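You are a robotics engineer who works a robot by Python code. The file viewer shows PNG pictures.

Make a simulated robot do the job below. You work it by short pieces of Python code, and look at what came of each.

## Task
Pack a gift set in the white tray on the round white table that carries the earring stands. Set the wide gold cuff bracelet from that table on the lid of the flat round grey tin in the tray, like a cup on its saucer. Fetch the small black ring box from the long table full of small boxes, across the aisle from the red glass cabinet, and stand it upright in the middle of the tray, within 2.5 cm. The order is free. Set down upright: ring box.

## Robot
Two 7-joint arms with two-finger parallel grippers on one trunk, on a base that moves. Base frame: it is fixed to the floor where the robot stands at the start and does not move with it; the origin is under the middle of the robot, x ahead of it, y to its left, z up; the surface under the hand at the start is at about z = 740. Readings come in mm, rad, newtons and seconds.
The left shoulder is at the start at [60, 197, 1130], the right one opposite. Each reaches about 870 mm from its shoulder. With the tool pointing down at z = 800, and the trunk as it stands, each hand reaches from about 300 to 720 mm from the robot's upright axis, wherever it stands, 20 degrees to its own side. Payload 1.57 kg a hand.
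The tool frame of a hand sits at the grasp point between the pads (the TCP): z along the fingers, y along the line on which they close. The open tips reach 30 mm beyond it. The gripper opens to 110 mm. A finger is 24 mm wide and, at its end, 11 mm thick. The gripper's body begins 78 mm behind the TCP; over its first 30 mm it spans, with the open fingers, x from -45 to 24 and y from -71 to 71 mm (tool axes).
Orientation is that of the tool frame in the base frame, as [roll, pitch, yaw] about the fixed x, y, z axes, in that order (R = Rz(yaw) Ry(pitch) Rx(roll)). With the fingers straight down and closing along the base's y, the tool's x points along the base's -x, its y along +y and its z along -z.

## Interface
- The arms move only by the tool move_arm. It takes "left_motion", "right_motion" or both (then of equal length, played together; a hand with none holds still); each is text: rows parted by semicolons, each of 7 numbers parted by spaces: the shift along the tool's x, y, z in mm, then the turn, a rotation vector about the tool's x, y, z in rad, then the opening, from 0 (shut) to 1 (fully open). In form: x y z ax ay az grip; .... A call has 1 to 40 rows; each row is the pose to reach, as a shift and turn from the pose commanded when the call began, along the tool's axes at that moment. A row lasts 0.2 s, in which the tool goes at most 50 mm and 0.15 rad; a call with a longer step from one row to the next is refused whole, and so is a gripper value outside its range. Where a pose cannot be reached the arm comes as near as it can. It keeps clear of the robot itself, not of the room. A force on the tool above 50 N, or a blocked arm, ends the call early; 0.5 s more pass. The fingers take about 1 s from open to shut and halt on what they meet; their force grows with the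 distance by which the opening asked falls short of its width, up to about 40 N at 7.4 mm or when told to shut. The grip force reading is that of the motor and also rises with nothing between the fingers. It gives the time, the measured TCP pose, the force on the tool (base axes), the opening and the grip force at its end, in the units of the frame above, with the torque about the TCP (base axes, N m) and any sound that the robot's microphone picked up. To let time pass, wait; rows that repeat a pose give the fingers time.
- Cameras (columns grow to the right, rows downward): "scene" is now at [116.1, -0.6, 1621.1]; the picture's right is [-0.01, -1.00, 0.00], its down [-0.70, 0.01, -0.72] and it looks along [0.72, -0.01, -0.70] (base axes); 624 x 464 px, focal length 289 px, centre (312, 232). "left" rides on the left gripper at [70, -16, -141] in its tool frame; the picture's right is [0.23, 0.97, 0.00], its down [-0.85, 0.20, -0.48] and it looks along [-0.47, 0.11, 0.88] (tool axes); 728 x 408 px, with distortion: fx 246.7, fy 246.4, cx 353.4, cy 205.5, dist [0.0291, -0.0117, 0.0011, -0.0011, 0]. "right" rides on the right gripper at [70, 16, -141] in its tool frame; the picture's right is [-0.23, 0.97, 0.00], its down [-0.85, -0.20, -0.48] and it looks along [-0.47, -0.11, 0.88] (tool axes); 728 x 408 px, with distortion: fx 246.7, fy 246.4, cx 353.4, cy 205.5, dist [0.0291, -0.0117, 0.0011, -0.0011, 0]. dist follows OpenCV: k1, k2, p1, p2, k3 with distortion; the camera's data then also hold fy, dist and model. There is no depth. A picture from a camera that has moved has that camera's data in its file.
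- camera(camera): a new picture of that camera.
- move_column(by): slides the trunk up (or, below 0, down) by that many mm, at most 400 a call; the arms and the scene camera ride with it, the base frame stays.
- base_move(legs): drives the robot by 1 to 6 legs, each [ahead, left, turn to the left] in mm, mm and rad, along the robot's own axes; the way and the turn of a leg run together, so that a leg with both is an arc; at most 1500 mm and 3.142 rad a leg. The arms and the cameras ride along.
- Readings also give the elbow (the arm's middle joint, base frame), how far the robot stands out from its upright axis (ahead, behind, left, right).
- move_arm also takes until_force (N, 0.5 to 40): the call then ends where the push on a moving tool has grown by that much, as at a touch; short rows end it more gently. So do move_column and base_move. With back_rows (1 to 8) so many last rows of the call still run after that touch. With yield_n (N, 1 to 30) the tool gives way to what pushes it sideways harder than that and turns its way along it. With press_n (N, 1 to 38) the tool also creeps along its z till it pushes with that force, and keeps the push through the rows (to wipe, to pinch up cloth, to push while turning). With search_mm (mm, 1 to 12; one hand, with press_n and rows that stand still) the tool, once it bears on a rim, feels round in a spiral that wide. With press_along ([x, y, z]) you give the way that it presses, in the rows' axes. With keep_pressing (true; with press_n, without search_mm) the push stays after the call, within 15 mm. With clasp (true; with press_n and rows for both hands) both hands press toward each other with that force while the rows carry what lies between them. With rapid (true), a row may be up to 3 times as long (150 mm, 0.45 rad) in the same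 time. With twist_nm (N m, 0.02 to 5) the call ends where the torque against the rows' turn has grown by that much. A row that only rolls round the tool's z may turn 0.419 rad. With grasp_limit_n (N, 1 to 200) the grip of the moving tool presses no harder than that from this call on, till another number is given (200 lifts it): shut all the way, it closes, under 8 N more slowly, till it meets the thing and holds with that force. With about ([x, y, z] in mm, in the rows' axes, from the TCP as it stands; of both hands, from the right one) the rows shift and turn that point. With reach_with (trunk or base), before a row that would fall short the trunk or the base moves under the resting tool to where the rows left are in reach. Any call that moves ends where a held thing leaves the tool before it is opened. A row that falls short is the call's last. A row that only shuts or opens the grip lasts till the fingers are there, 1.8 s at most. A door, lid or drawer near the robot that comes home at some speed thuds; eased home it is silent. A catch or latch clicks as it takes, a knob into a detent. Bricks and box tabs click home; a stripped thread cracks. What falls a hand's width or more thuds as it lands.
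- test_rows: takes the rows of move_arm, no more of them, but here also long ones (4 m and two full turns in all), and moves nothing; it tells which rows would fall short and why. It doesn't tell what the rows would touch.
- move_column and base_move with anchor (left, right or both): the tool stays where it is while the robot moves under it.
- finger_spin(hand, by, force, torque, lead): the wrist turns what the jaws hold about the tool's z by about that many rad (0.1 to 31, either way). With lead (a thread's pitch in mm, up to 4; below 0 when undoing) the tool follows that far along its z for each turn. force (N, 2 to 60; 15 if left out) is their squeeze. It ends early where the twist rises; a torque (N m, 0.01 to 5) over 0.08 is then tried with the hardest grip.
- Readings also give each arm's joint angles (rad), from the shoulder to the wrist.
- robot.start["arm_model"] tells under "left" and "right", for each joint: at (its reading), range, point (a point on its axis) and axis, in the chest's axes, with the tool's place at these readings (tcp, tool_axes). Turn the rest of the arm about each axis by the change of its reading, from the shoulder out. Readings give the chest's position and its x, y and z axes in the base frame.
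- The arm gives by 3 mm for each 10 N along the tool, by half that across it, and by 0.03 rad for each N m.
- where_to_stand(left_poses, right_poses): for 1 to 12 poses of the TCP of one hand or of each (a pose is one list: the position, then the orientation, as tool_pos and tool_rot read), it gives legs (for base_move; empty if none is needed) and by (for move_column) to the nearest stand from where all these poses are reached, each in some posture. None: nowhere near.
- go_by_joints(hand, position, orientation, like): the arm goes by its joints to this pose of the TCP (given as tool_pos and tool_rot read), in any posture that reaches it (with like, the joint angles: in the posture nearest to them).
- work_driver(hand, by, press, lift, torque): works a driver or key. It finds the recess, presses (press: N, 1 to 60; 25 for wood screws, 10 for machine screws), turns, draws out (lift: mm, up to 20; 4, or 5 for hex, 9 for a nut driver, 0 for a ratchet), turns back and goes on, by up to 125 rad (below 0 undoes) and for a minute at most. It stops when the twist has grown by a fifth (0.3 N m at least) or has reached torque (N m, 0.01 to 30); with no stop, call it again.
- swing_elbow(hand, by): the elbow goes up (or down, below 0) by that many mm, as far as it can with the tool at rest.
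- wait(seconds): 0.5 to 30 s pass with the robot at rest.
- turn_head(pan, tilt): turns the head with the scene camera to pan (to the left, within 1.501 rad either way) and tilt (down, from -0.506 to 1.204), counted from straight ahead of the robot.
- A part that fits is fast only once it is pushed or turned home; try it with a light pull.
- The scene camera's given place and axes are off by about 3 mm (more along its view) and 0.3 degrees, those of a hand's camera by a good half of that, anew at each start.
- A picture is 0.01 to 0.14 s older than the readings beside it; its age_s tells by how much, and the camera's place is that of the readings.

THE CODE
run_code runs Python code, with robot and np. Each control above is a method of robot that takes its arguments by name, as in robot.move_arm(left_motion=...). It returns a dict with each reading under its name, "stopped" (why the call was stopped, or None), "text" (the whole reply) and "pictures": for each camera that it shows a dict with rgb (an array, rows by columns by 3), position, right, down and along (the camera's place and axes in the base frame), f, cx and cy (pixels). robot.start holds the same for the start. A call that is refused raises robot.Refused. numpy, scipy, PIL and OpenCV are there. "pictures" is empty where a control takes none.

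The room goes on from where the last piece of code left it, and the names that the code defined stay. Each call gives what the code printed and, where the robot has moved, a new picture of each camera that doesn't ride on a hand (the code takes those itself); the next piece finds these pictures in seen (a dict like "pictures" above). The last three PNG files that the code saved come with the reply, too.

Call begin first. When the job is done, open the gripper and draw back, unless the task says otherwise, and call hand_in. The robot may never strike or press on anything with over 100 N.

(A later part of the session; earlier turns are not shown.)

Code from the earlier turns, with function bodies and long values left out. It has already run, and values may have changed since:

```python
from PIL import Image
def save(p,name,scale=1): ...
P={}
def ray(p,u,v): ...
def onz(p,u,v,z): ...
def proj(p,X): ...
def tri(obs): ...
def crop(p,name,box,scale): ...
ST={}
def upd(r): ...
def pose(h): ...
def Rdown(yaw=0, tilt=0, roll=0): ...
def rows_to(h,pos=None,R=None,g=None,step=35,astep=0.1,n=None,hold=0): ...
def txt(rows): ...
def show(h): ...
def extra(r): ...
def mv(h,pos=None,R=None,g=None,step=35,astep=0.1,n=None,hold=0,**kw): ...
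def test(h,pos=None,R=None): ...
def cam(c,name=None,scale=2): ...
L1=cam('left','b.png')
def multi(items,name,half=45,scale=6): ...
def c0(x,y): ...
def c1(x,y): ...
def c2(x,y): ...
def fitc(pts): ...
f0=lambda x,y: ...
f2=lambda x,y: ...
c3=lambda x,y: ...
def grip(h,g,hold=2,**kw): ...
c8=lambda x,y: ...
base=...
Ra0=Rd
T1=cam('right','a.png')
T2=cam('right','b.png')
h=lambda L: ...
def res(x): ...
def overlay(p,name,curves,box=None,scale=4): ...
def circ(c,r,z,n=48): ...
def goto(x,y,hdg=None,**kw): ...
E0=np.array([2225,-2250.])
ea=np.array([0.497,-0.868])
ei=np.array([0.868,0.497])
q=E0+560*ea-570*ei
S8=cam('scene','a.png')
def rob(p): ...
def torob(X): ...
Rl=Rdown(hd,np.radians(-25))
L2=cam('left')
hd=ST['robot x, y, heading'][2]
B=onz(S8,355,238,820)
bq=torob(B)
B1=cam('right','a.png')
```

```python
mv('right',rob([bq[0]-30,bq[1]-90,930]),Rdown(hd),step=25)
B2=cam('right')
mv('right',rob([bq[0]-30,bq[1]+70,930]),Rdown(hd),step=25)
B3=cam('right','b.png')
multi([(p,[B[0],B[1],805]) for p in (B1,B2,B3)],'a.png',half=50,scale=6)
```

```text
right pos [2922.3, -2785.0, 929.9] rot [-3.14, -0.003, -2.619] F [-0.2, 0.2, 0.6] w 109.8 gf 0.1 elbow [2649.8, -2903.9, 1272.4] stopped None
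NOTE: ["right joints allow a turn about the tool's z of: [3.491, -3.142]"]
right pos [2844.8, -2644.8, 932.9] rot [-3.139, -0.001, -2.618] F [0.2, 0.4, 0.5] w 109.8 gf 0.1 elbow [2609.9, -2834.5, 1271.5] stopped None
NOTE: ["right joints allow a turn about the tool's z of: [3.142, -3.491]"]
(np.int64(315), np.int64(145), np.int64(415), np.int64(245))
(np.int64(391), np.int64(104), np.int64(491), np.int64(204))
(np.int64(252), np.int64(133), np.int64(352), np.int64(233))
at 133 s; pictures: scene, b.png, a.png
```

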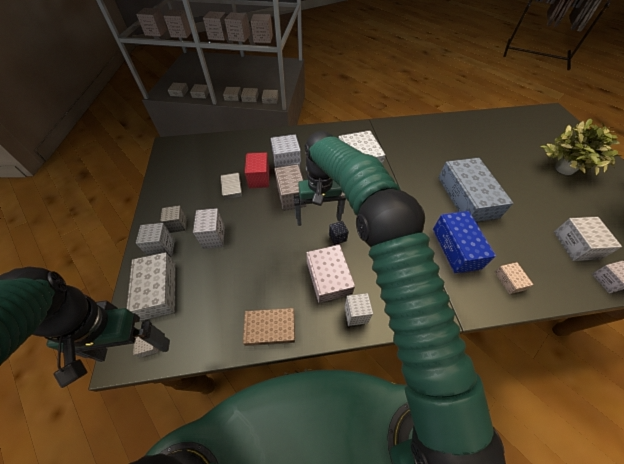

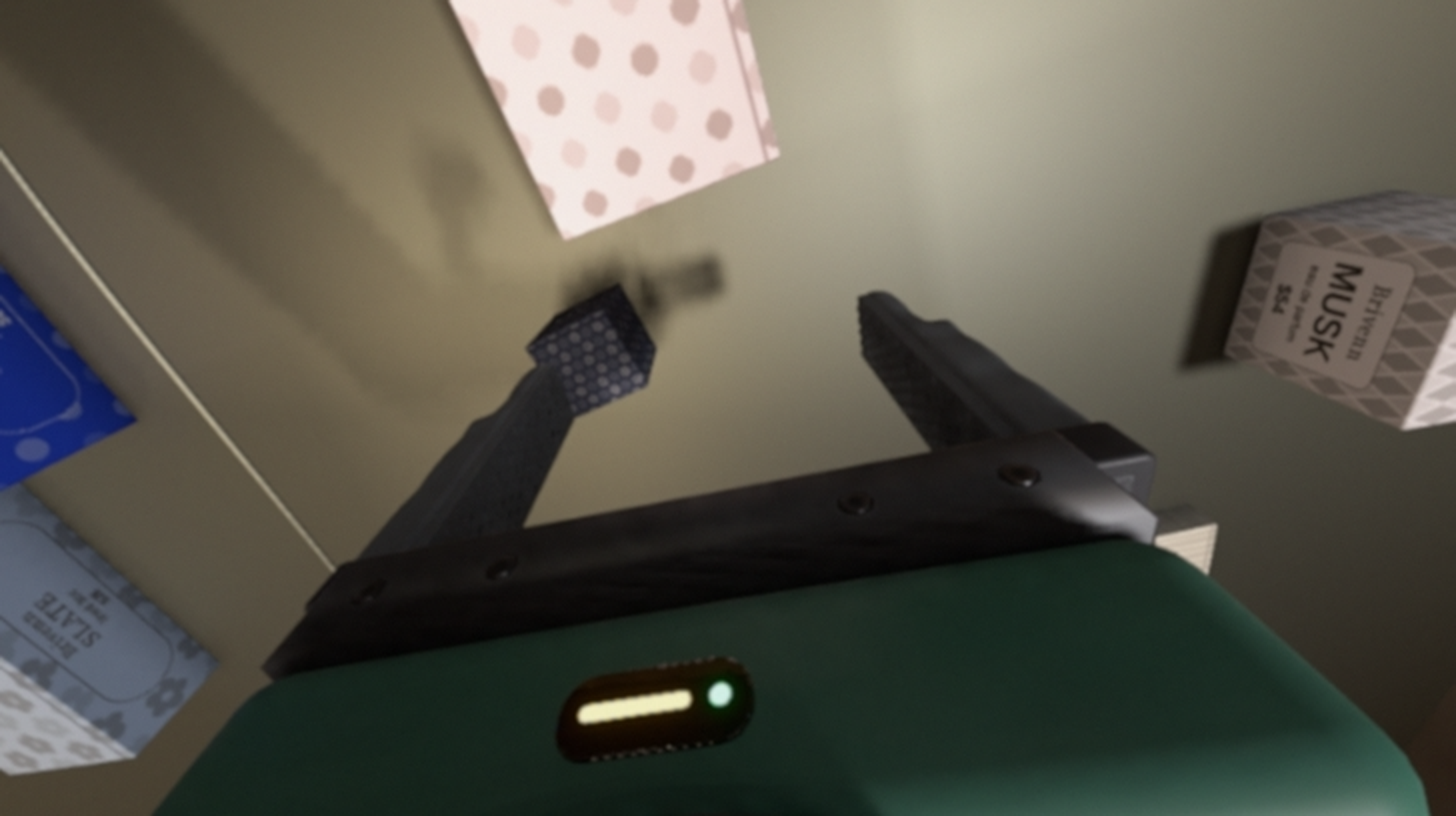

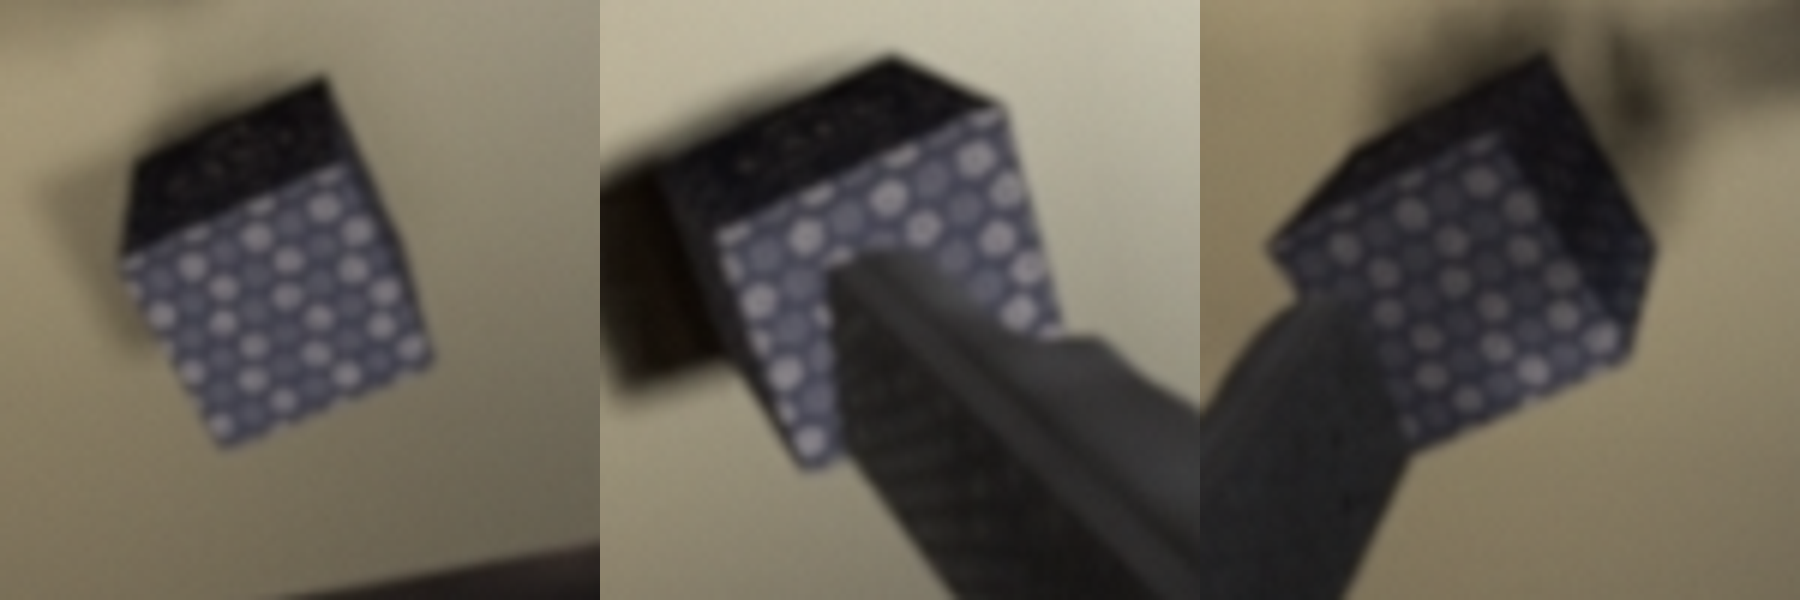

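```python
d1=lambda x,y:(B1,315+x/6,145+y/6); d2=lambda x,y:(B2,391+(x-600)/6,104+y/6); d3=lambda x,y:(B3,252+(x-1200)/6,133+y/6)
cs={}
cs['tNR']=tri([d1(118,264),d2(716,232),d3(1264,246)])
cs['tNL']=tri([d1(345,163),d2(1005,103),d3(1500,133)])
cs['tFL']=tri([d1(437,364),d3(1632,360)])
cs['tFR']=tri([d1(222,451),d2(803,473),d3(1415,457)])
cs['bNL']=tri([d1(326,74),d2(892,52),d3(1545,50)])
cs['bNR']=tri([d1(135,160),d2(655,165),d3(1355,150)])
for k,v in cs.items(): print(k,v,torob(v[0]))
zt=np.mean([cs[k][0][2] for k in('tNR','tNL','tFR')])
for d,L in ((d1,[(118,264),(345,163),(437,364),(222,451)]),(d3,[(1264,246),(1500,133),(1632,360),(1415,457)])):
    Q=np.array([onz(*d(*q),zt) for q in L]); print(Q.mean(0),[np.linalg.norm(Q[i]-Q[(i+1)%4]).round(1) for i in range(4)],[np.degrees(np.arctan2(*(Q[(i+1)%4]-Q[i])[1::-1])).round(1) for i in range(4)])
print('pink',[torob(tri([(B1,a[0]/2,a[1]/2),(B3,b[0]/2,b[1]/2)])[0]) for a,b in (((722,282),(565,240)),((924,211),(780,155)))])
```

```text
tNR (array([ 2898.5, -2731.8,   819.7]), [1.1, 0.4, 0.8]) [ 634.8 -214.1  819.7]
tNL (array([ 2865.7, -2695.2,   818.5]), [0.7, 0.3, 0.7]) [ 624.9 -166.   818.5]
tFL (array([ 2899.7, -2663.1,   823.1]), [0.6, 0.6]) [ 670.4 -155.3  823.1]
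tFR (array([ 2935.3, -2698.7,   818.2]), [1.1, 0.4, 0.8]) [ 683.3 -203.9  818.2]
bNL (array([ 2865.8, -2696. ,   761.9]), [1.2, 0.6, 1.1]) [ 624.5 -166.7  761.9]
bNR (array([ 2899.9, -2731.6,   758.6]), [1.0, 0.4, 0.8]) [ 636.1 -214.6  758.6]
[ 2901.1 -2696.4   818.8] [np.float64(49.7), np.float64(49.1), np.float64(49.6), np.float64(48.9)] [np.float64(132.8), np.float64(42.3), np.float64(-47.4), np.float64(-137.7)]
[ 2899.6 -2697.4   818.8] [np.float64(49.5), np.float64(48.5), np.float64(48.5), np.float64(49.0)] [np.float64(132.1), np.float64(41.8), np.float64(-47.4), np.float64(-137.0)]
pink [array([ 585.8, -171. ,  824.4]), array([574. , -65.1, 823.6])]
at 133 s; pictures: none, as the robot has not moved
```

```python
Rb_=Rdown(np.radians(42.3)); Bc=np.array([2900.3,-2697.0])
test('right',[*Bc,803],Rb_)
mv('right',[*Bc,885],Rb_,g=0.8,step=20,astep=0.08)
B4=cam('right')
def sq(c,yaw,w,z,n=8):
    u=np.array([np.cos(yaw),np.sin(yaw)]);v=np.array([-u[1],u[0]]);K=[(-1,-1),(1,-1),(1,1),(-1,1),(-1,-1)];out=[]
    for (a,b),(a2,b2) in zip(K[:-1],K[1:]):
        for t in np.linspace(0,1,n,endpoint=False): out.append([*(c+w/2*((a+(a2-a)*t)*u+(b+(b2-b)*t)*v)),z])
    return np.array(out)
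overlay(B4,'a.png',[(sq(Bc,np.radians(42.3),49,819),(0,255,0))],(240,90,480,270),5)
```

```text
every row is in reach
right pos [2898.7, -2696.6, 881.9] rot [-3.139, 0.004, -2.399] F [-0.7, -0.2, -0.1] w 87.9 gf 0.0 elbow [2647.0, -2856.6, 1230.0] stopped None
NOTE: ["right joints allow a turn about the tool's z of: [3.491, -3.142]"]
at 135 s; pictures: scene, a.png
```

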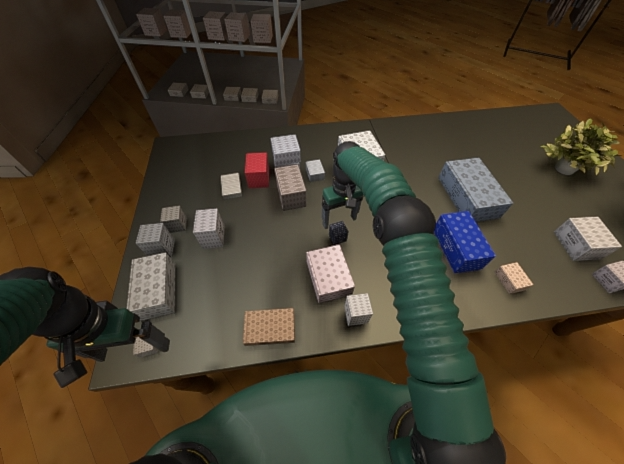

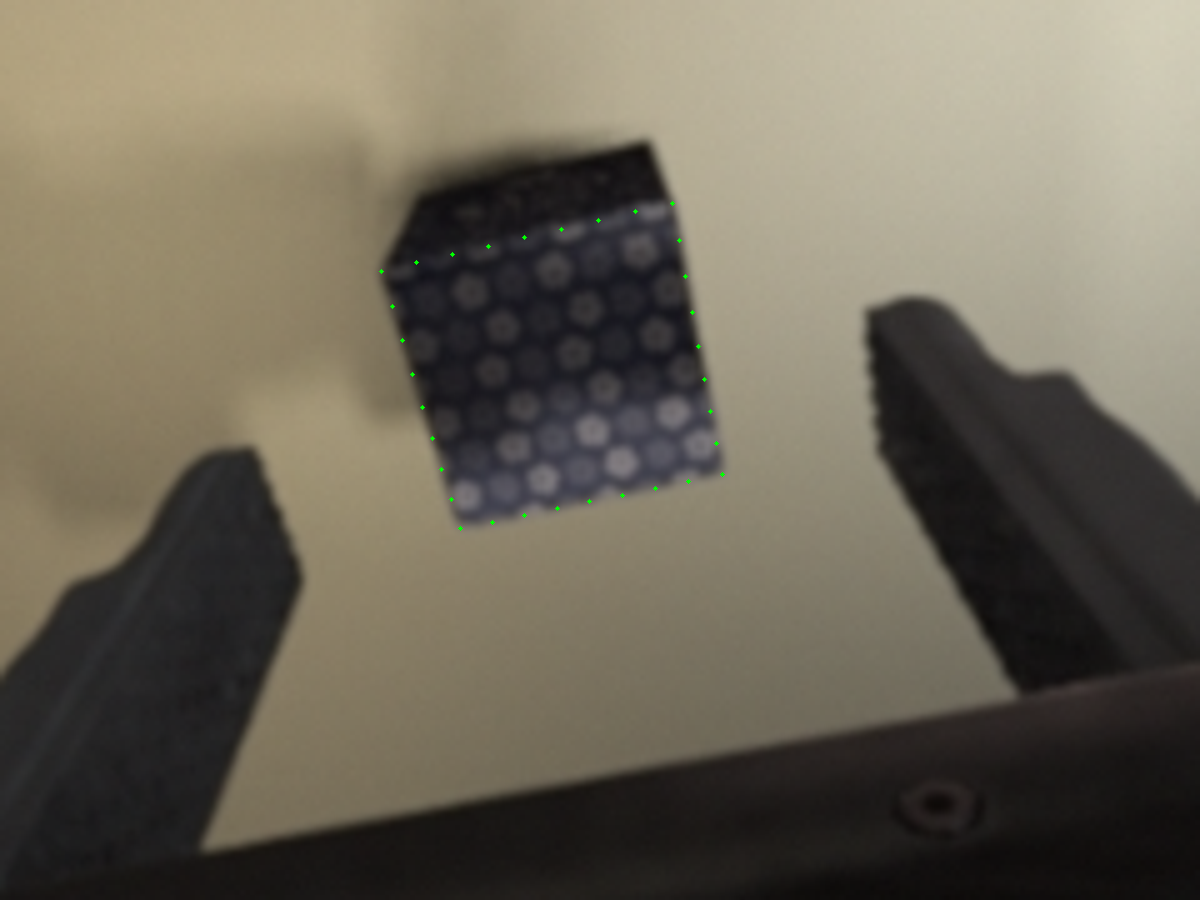

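```python
r=mv('right',[*Bc,804],Rb_,step=10,until_force=4)
if not r['stopped']:
    B5=cam('right')
    grip('right',0.0,grasp_limit_n=25)
    PB=pose('right'); B6=cam('right')
    mv('right',PB[0]+[0,0,12],None,step=4)
    upd(robot.wait(seconds=2)); show('right'); print(ST['right_mean force'])
    B7=cam('right','b.png')
    box=(275,115,435,275)
    ims=[np.array(Image.fromarray(p['rgb']).crop(box).resize((560,560),Image.BICUBIC)) for p in (B5,B6,B7)]
    Image.fromarray(np.hstack(ims)).save('a.png')
```

```text
right pos [2899.0, -2697.4, 806.0] rot [3.141, 0.0, -2.409] F [-0.6, 0.1, -0.1] w 87.9 gf 0.2 elbow [2660.1, -2851.9, 1182.6] stopped None
NOTE: ["right joints allow a turn about the tool's z of: [3.491, -3.142]"]
right pos [2899.9, -2697.1, 806.1] rot [3.138, -0.002, -2.407] F [1.0, -0.6, 0.3] w 48.5 gf 22.2 elbow [2660.5, -2853.5, 1175.0] stopped None
NOTE: ["right joints allow a turn about the tool's z of: [3.491, -3.142]"]
right pos [2900.6, -2697.8, 818.9] rot [3.137, -0.002, -2.407] F [-0.2, 0.3, 0.3] w 48.5 gf 22.3 elbow [2660.5, -2852.9, 1185.7] stopped None
NOTE: ["right joints allow a turn about the tool's z of: [3.491, -3.142]"]
right pos [2900.6, -2697.9, 818.5] rot [3.137, -0.004, -2.407] F [-0.4, 0.1, -1.4] w 48.5 gf 22.7 elbow [2658.1, -2853.4, 1187.4] stopped None
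[0.11, -0.19, -0.46]
at 144 s; pictures: scene, b.png, a.png
```

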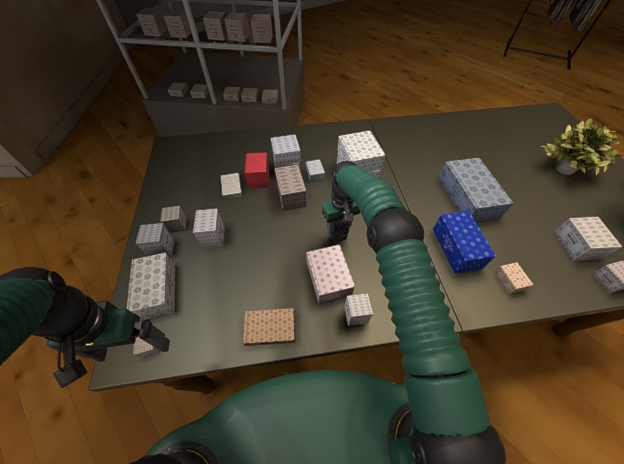

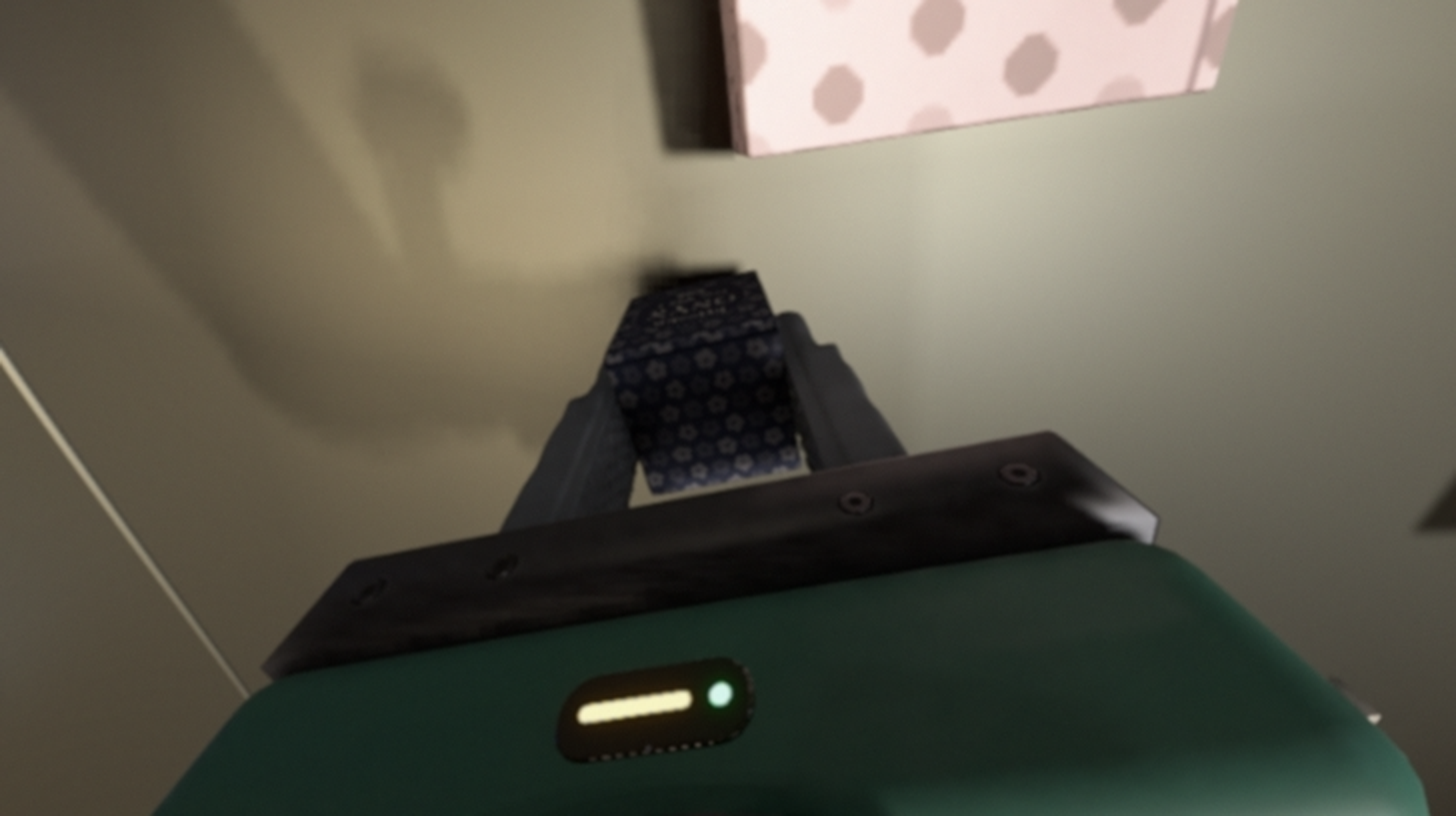

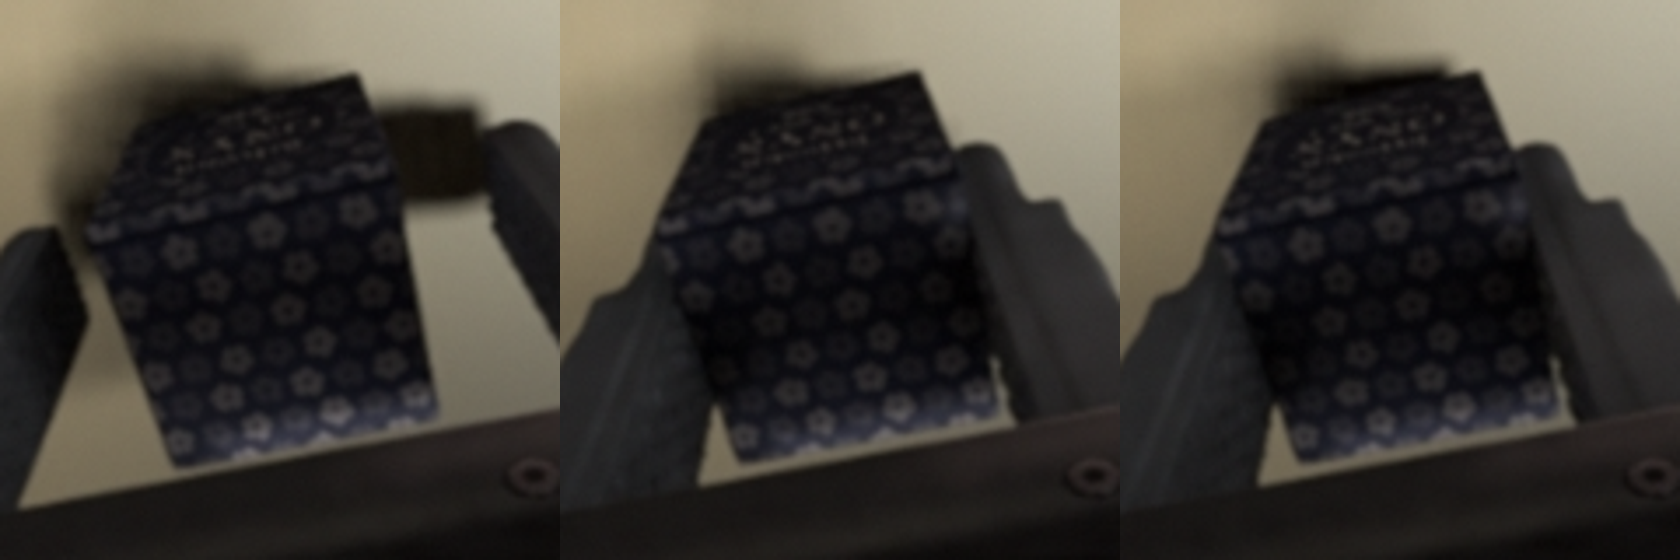

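```python
p0,R0=pose('right')
r=mv('right',[p0[0],p0[1],945],None,step=10)
if not r['stopped']:
    r=mv('right',rob([450,-170,950]),Rdown(hd+np.radians(12)),step=15)
B8=cam('right','a.png')
```

```text
right pos [2901.2, -2697.7, 943.6] rot [3.137, -0.004, -2.407] F [-0.1, 0.3, 0.5] w 48.5 gf 22.4 elbow [2641.8, -2862.5, 1248.7] stopped None
NOTE: ["right joints allow a turn about the tool's z of: [3.491, -3.142]"]
right pos [2716.4, -2787.5, 949.9] rot [3.138, -0.002, -2.407] F [0.0, -0.3, -0.3] w 48.5 gf 22.6 elbow [2526.3, -2930.8, 1400.2] stopped None
NOTE: ["right joints allow a turn about the tool's z of: [3.316, -3.665]"]
at 151 s; pictures: scene, a.png
```

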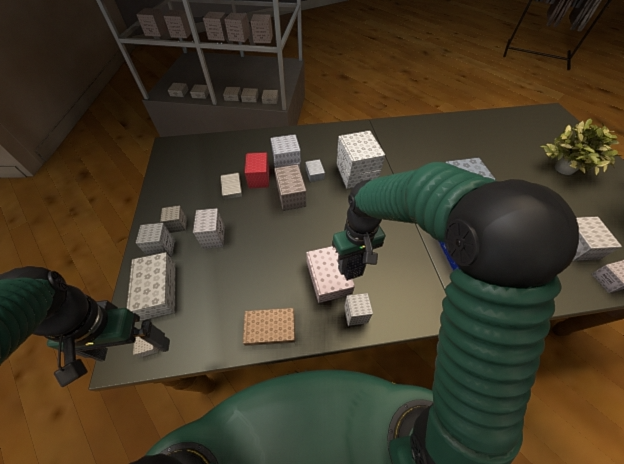

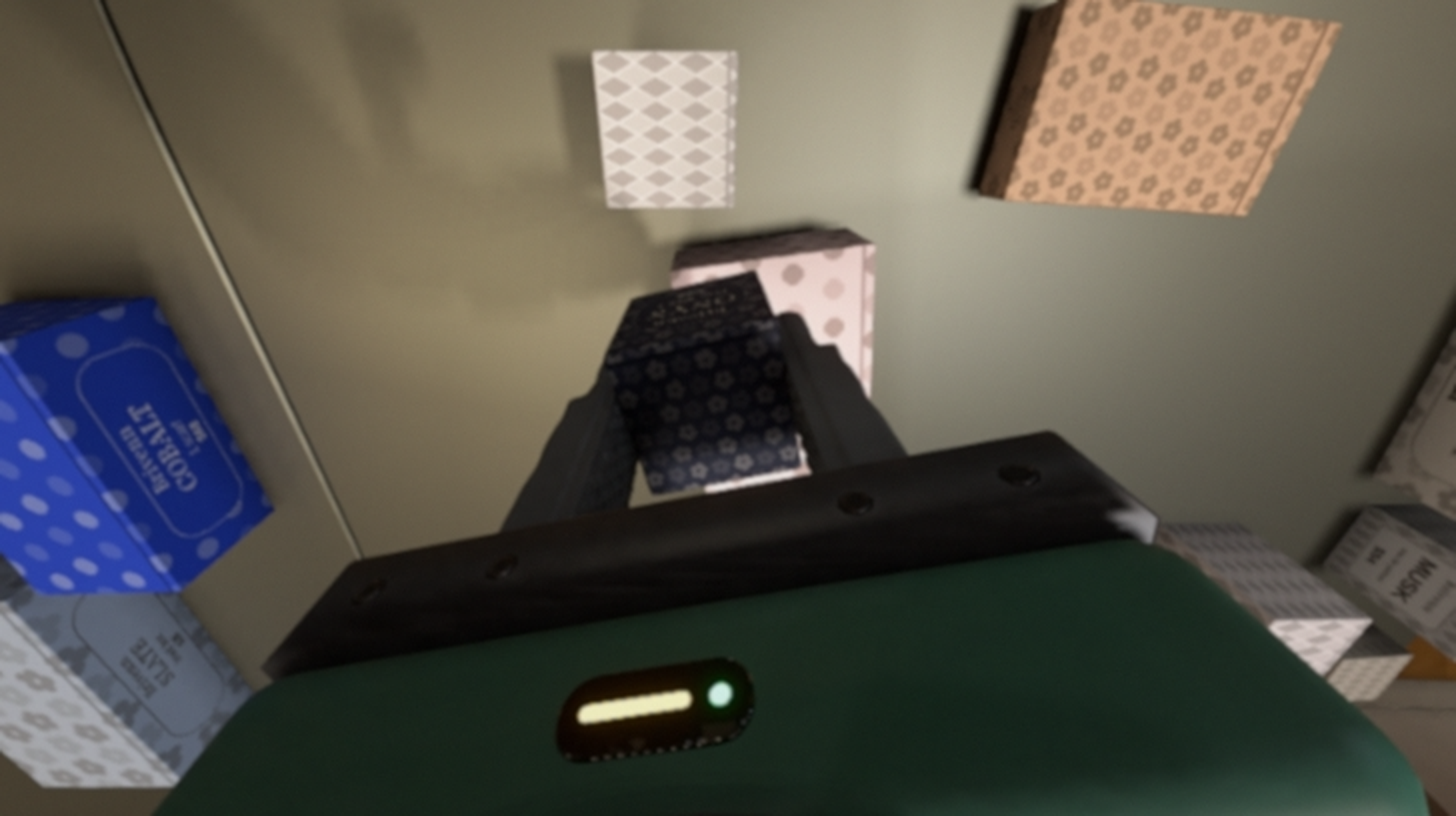

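```python
r=base([[-280,0,0]])
if not r['stopped']: r=base([[0,0,np.radians(122)-ST['robot x, y, heading'][2]]])
show('right')
upd(robot.turn_head(pan=0,tilt=0.65))
```

```text
base [1997.0, -3008.6, 0.528] None
base [2000.2, -3008.3, 2.104] None
right pos [1919.0, -2529.9, 949.4] rot [-3.14, 0.002, -0.834] F [0.5, 0.0, 0.5] w 48.5 gf 22.4 elbow [2059.9, -2720.7, 1399.7] stopped None
at 159 s; pictures: scene
```

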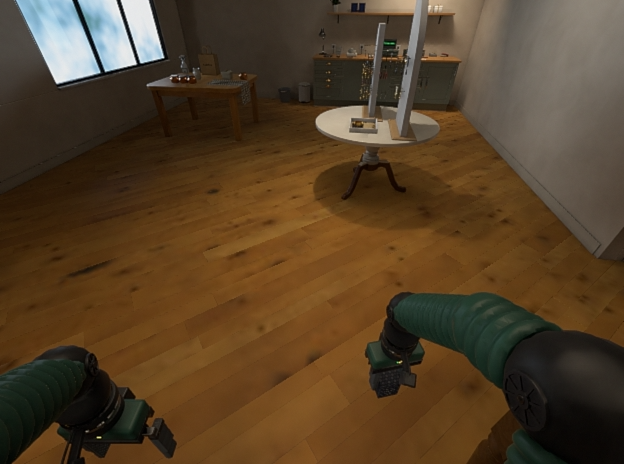

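```python
S9=seen['scene']
print('feet',onz(S9,344,198,0),onz(S9,405,191,0))
r=goto(1560,-2300,np.radians(124))
if not r['stopped']: r=goto(765,-1280,np.radians(124))
if not r['stopped']: r=base([[0,0,np.radians(85)-ST['robot x, y, heading'][2]]])
show('right')
upd(robot.turn_head(pan=-0.1,tilt=0.8))
S10=cam('scene','a.png')
B9=cam('right','b.png',1)
```

```text
feet [ 842.8 -350.2    0. ] [1376.   145.8    0. ]
base [1560.1, -2299.5, 2.159] None
base [766.0, -1291.9, 2.166] None
base [768.6, -1290.7, 1.476] None
right pos [980.5, -857.8, 949.6] rot [3.139, 0.005, -1.461] F [-0.4, -0.3, -0.1] w 48.5 gf 22.6 elbow [983.1, -1096.3, 1399.0] stopped None
at 173 s; pictures: scene, a.png, b.png
```

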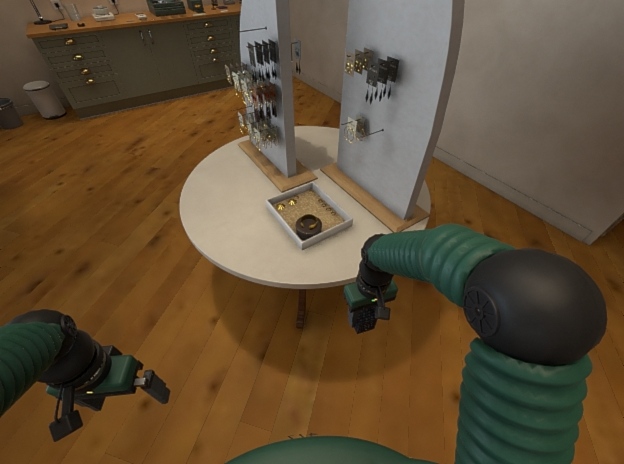

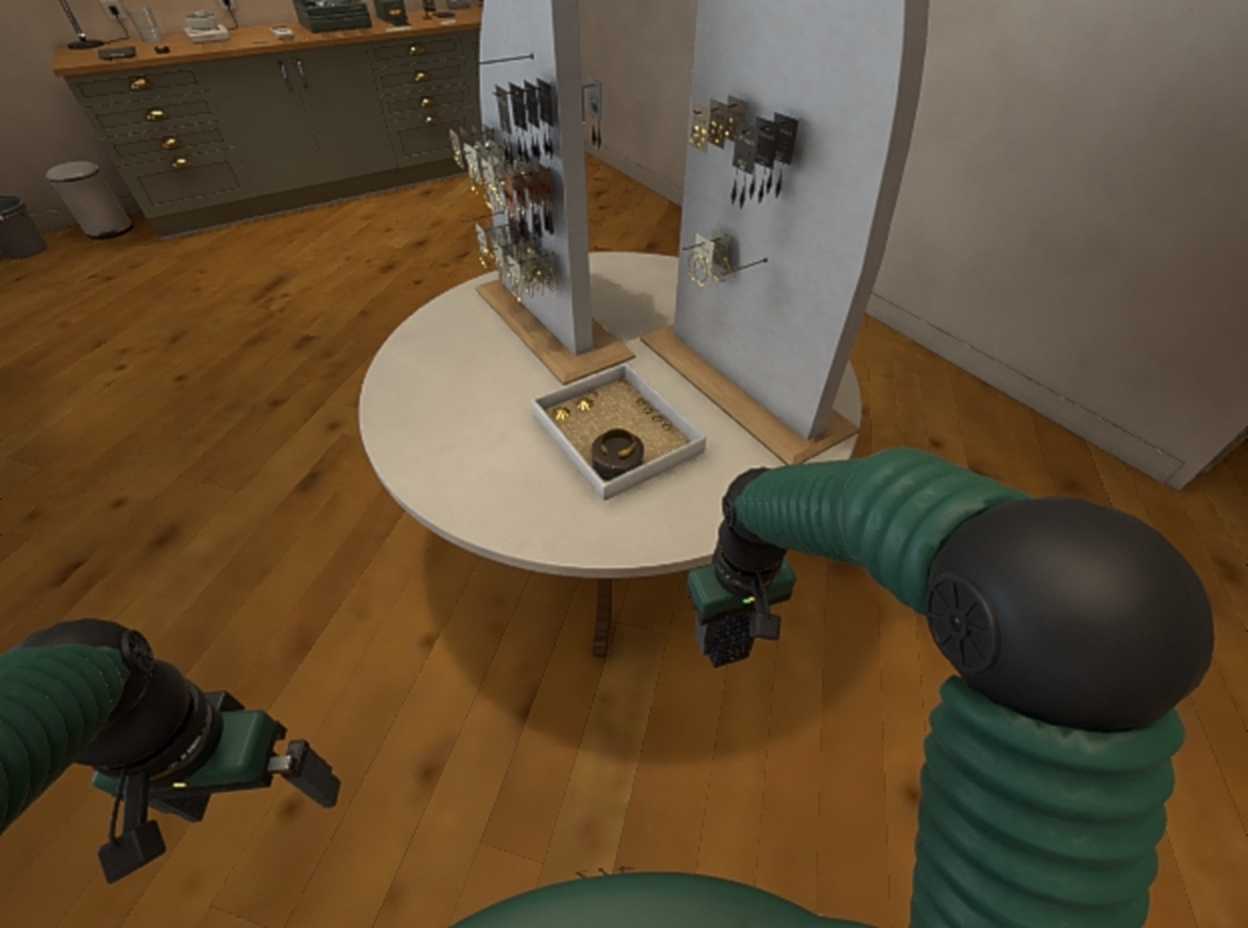

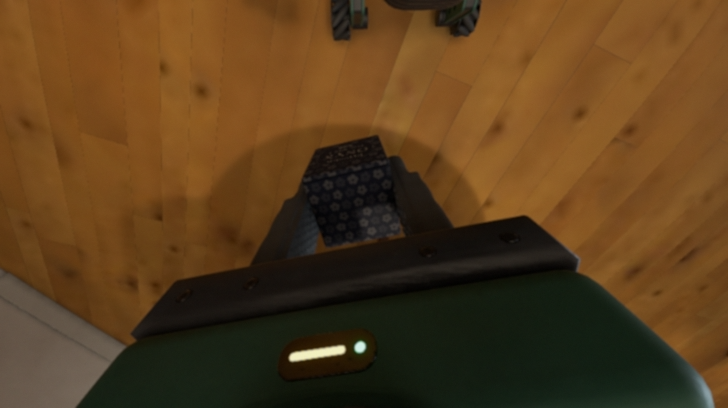

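```python
Q=np.array([onz(S10,u/2,v/2,786) for u,v in[(532,400),(625,366),(706,440),(605,485)]]); print(Q,Q.mean(0))
print('edge',onz(S10,310,284,740),'foot',onz(S10,299,328,0))
r=goto(785,-900,np.radians(85))
show('right')
upd(robot.turn_head(pan=-0.15,tilt=0.9))
S11=cam('scene')
Rp=Rdown(np.radians(112))
test('right',[943,-261,900],Rp); test('right',[943,-261,795],Rp)
```

```text
[[ 773.9 -155.1  786. ]
 [1002.9  -70.4  786. ]
 [1119.3 -354.5  786. ]
 [ 891.4 -438.7  786. ]] [ 946.9 -254.7  786. ]
edge [ 890.  -600.7  740. ] foot [ 858.3 -402.     0. ]
base [781.2, -914.4, 1.485] None
right pos [993.1, -476.4, 949.7] rot [3.139, -0.001, -1.456] F [-0.8, -0.4, -1.1] w 48.5 gf 22.9 elbow [998.4, -715.9, 1398.8] stopped None
every row is in reach
every row is in reach
at 177 s; pictures: scene
```

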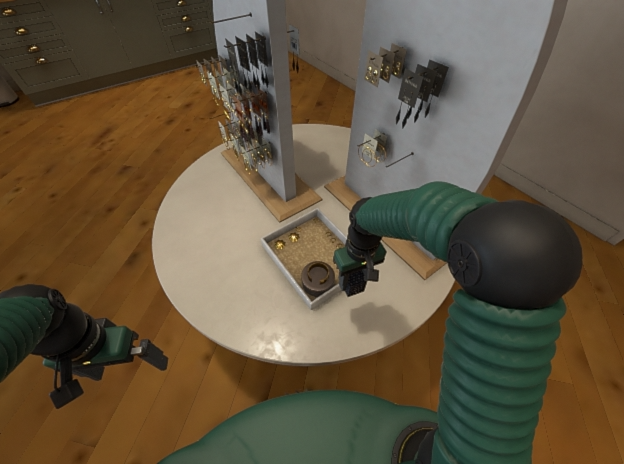

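```python
r=mv('right',[943,-261,935],Rp,step=15,astep=0.06)
U1=cam('right','a.png')
S12=cam('scene')
multi([(S11,[943,-261,780])],'b.png',half=70,scale=7)
```

```text
right pos [942.1, -260.9, 936.5] rot [-3.139, 0.003, -1.192] F [0.1, -0.1, -0.7] w 48.5 gf 22.7 elbow [971.8, -571.3, 1226.4] stopped None
NOTE: ["right joints allow a turn about the tool's z of: [3.491, -2.793]"]
(np.int64(244), np.int64(183), np.int64(384), np.int64(323))
at 181 s; pictures: scene, a.png, b.png
```

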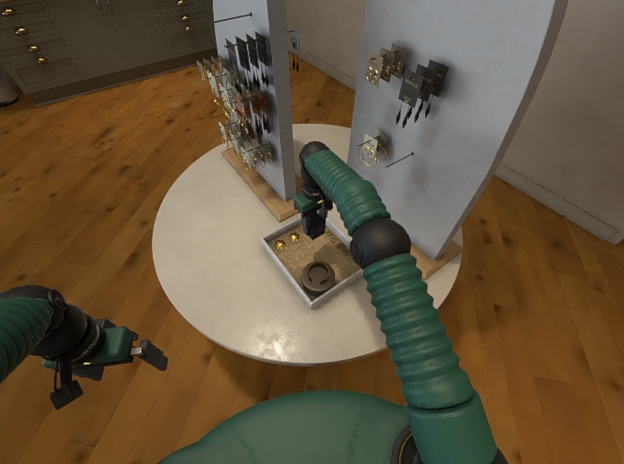

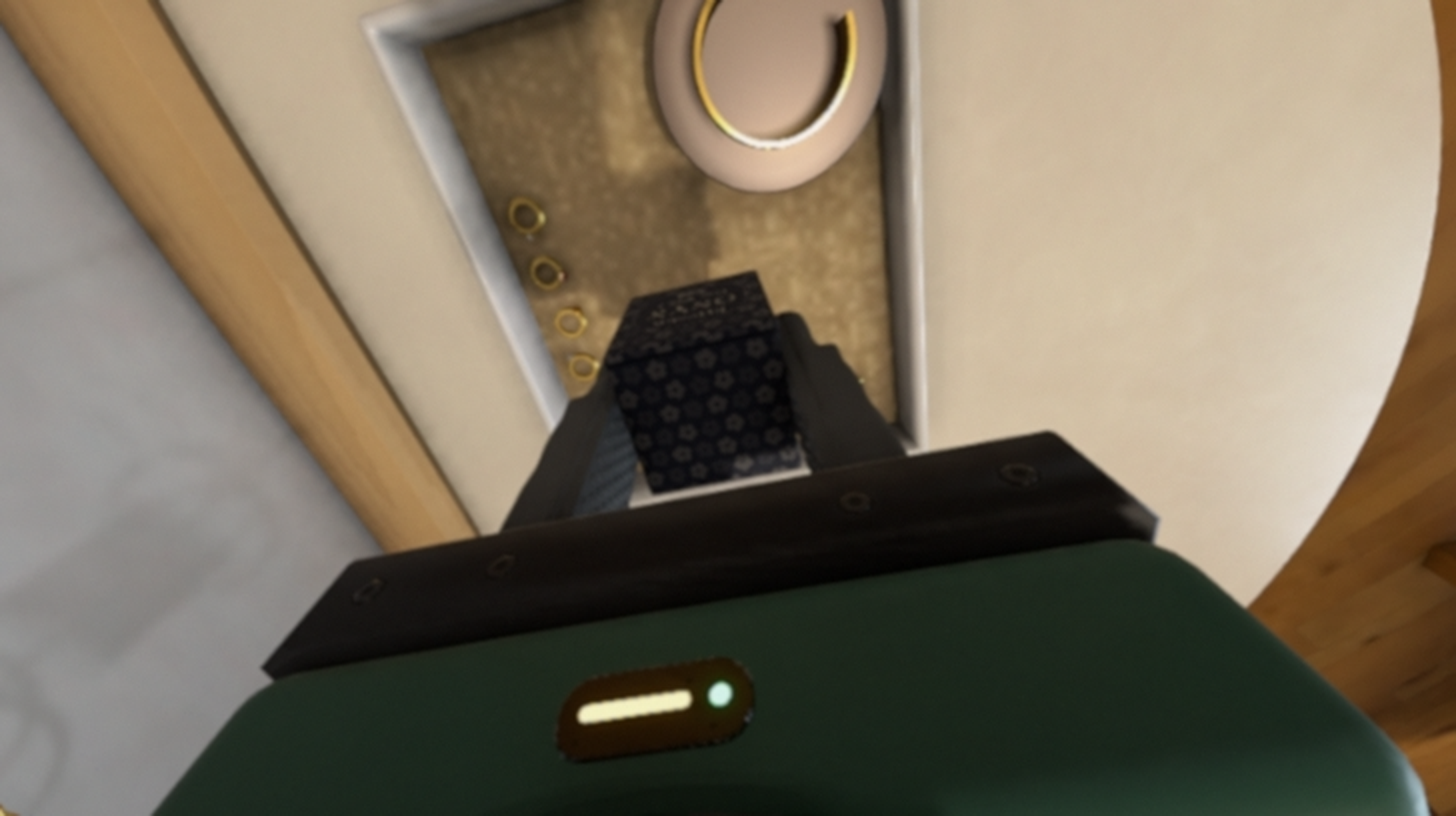

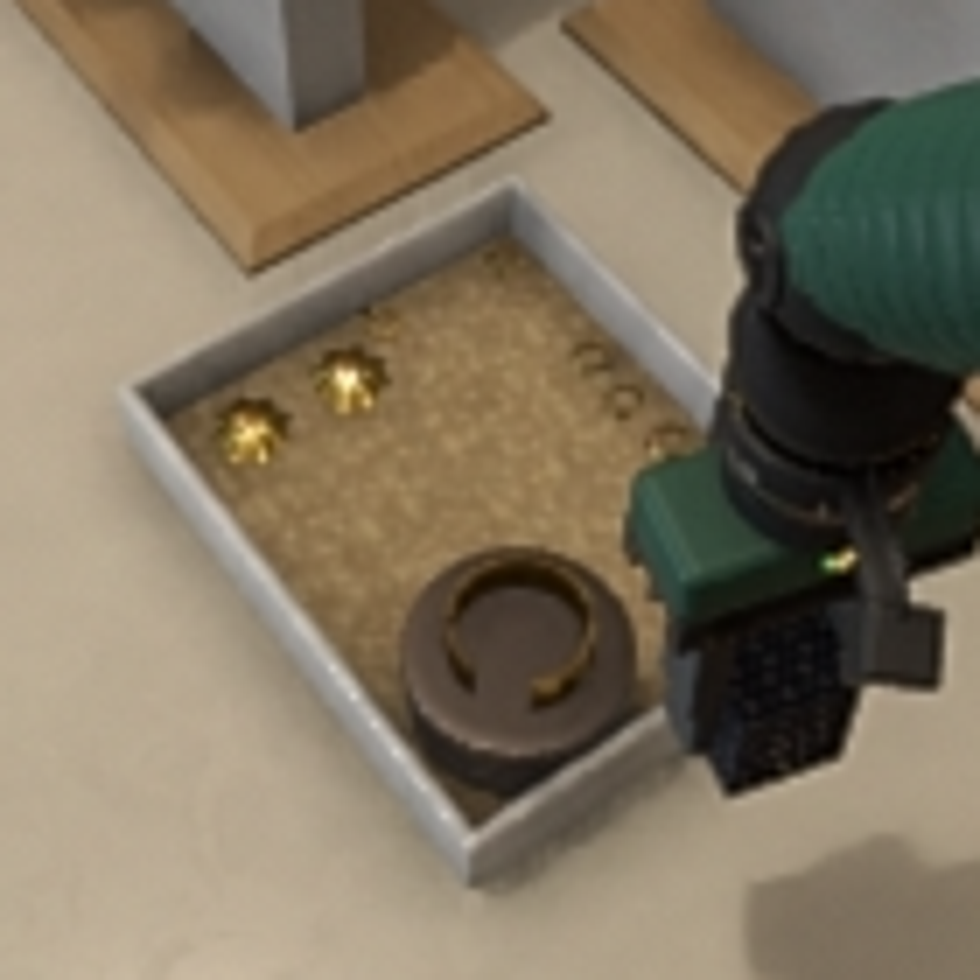

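```python
a=onz(U1,361/2,20/2,786); b=onz(U1,927/2,448/2,786); print(a,b,(a+b)/2)
print('tri far-right',tri([(U1,361/2,20/2),(T1,448/2,391/2),(T2,393/2,488/2)]),'near-left',tri([(U1,927/2,448/2),(T1,600,92),(T2,520.5,162),(Ra0,648.5,224.5)]))
e=lambda x,y:(244+x/7,183+y/7)
Q=np.array([onz(S11,*e(*q),786) for q in[(117,385),(513,175),(468,850)]]); print(Q,(Q[1]+Q[2])/2)
lid=h([(660,5),(654,50),(662,105),(690,155),(730,183),(770,191),(815,178),(855,140),(880,85),(886,30)])
print('tin',fitc(np.array([onz(U1,*q,799) for q in lid])))
print('rings',[onz(U1,u/2,v/2,755) for u,v in[(526,215),(546,272),(571,322),(584,367)]])
```

```text
[1119.9 -355.2  786. ] [ 776.  -170.1  786. ] [ 948.  -262.6  786. ]
tri far-right (array([1120.1, -354.9,  784. ]), [1.0, 1.3, 1.2]) near-left (array([ 773.4, -167.9,  785.2]), [2.1, 0.8, 1.3, 1.2])
[[ 772.7 -156.4  786. ]
 [1005.2  -62.9  786. ]
 [ 887.3 -444.1  786. ]] [ 946.3 -253.5  786. ]
tin (array([ 931.4, -366.6]), np.float64(52.74961157713553), array([ 0.6,  0.1, -0.3, -0.5, -0.6,  0.3,  0.9,  0.3, -0.4, -0.4]))
rings [array([1057.5, -276.1,  755. ]), array([1045.9, -243.5,  755. ]), array([1029.6, -212.4,  755. ]), array([1019.9, -180.6,  755. ])]
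at 181 s; pictures: none, as the robot has not moved
```

```python
TC=np.array([946.5,-260.5])
r=mv('right',[*TC,880],Rp,step=10)
if not r['stopped']: r=mv('right',[*TC,818],Rp,step=6,until_force=3)
U2=cam('right','a.png')
```

```text
right pos [949.2, -262.9, 876.7] rot [-3.139, -0.002, -1.182] F [0.0, -0.9, 0.1] w 48.5 gf 22.7 elbow [976.1, -566.9, 1201.9] stopped None
NOTE: ["right joints allow a turn about the tool's z of: [3.491, -2.967]"]
right pos [945.0, -257.7, 818.7] rot [3.136, 0.002, -1.181] F [-0.2, 0.0, 0.5] w 48.5 gf 22.9 elbow [972.0, -556.9, 1157.9] stopped None
NOTE: ["right joints allow a turn about the tool's z of: [3.491, -2.793]"]
at 185 s; pictures: scene, a.png
```

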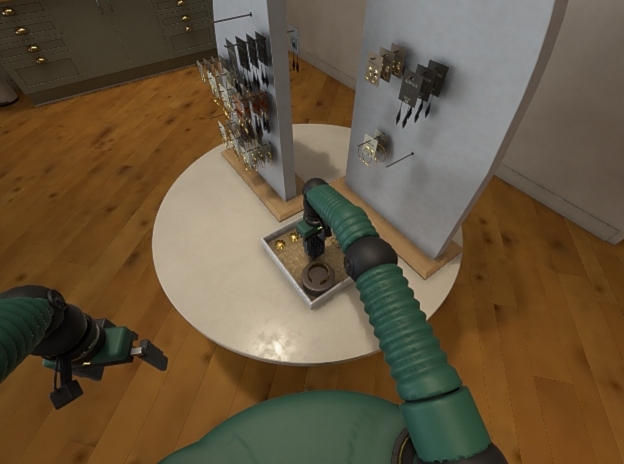

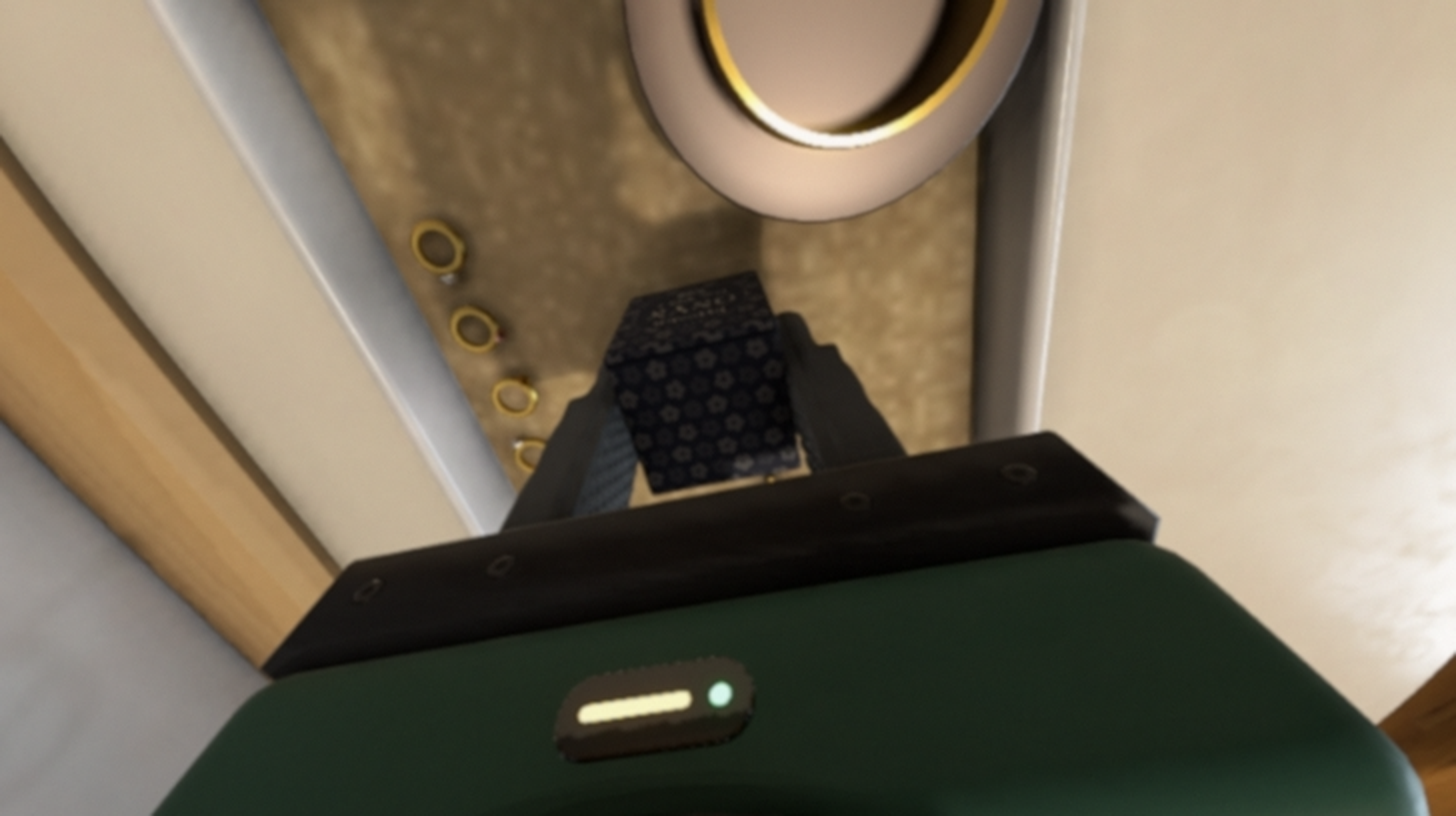

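```python
r=mv('right',[946,-259.5,780],Rp,step=1.5,until_force=3)
upd(robot.wait(seconds=1)); print(ST['right_mean force'],ST['right_tool_pos'])
U3=cam('right','a.png')
```

```text
right pos [944.9, -260.5, 794.5] rot [3.138, 0.001, -1.186] F [0.5, 0.6, -0.2] w 48.5 gf 22.9 elbow [970.8, -555.3, 1139.9] stopped stopped in row 20 (right hand): the force on the tool changed by as much as was asked; the commanded pose now lies on the row's line, as far along as the tool got
NOTE: ["right joints allow a turn about the tool's z of: [3.491, -2.793]", "stopped in row 20 (right hand): the force on the tool changed by as much as was asked; the commanded pose now lies on the row's line, as far along as the tool got"]
[-0.16, 0.37, 0.92] [945.2, -260.0, 794.0]
at 191 s; pictures: scene, a.png
```

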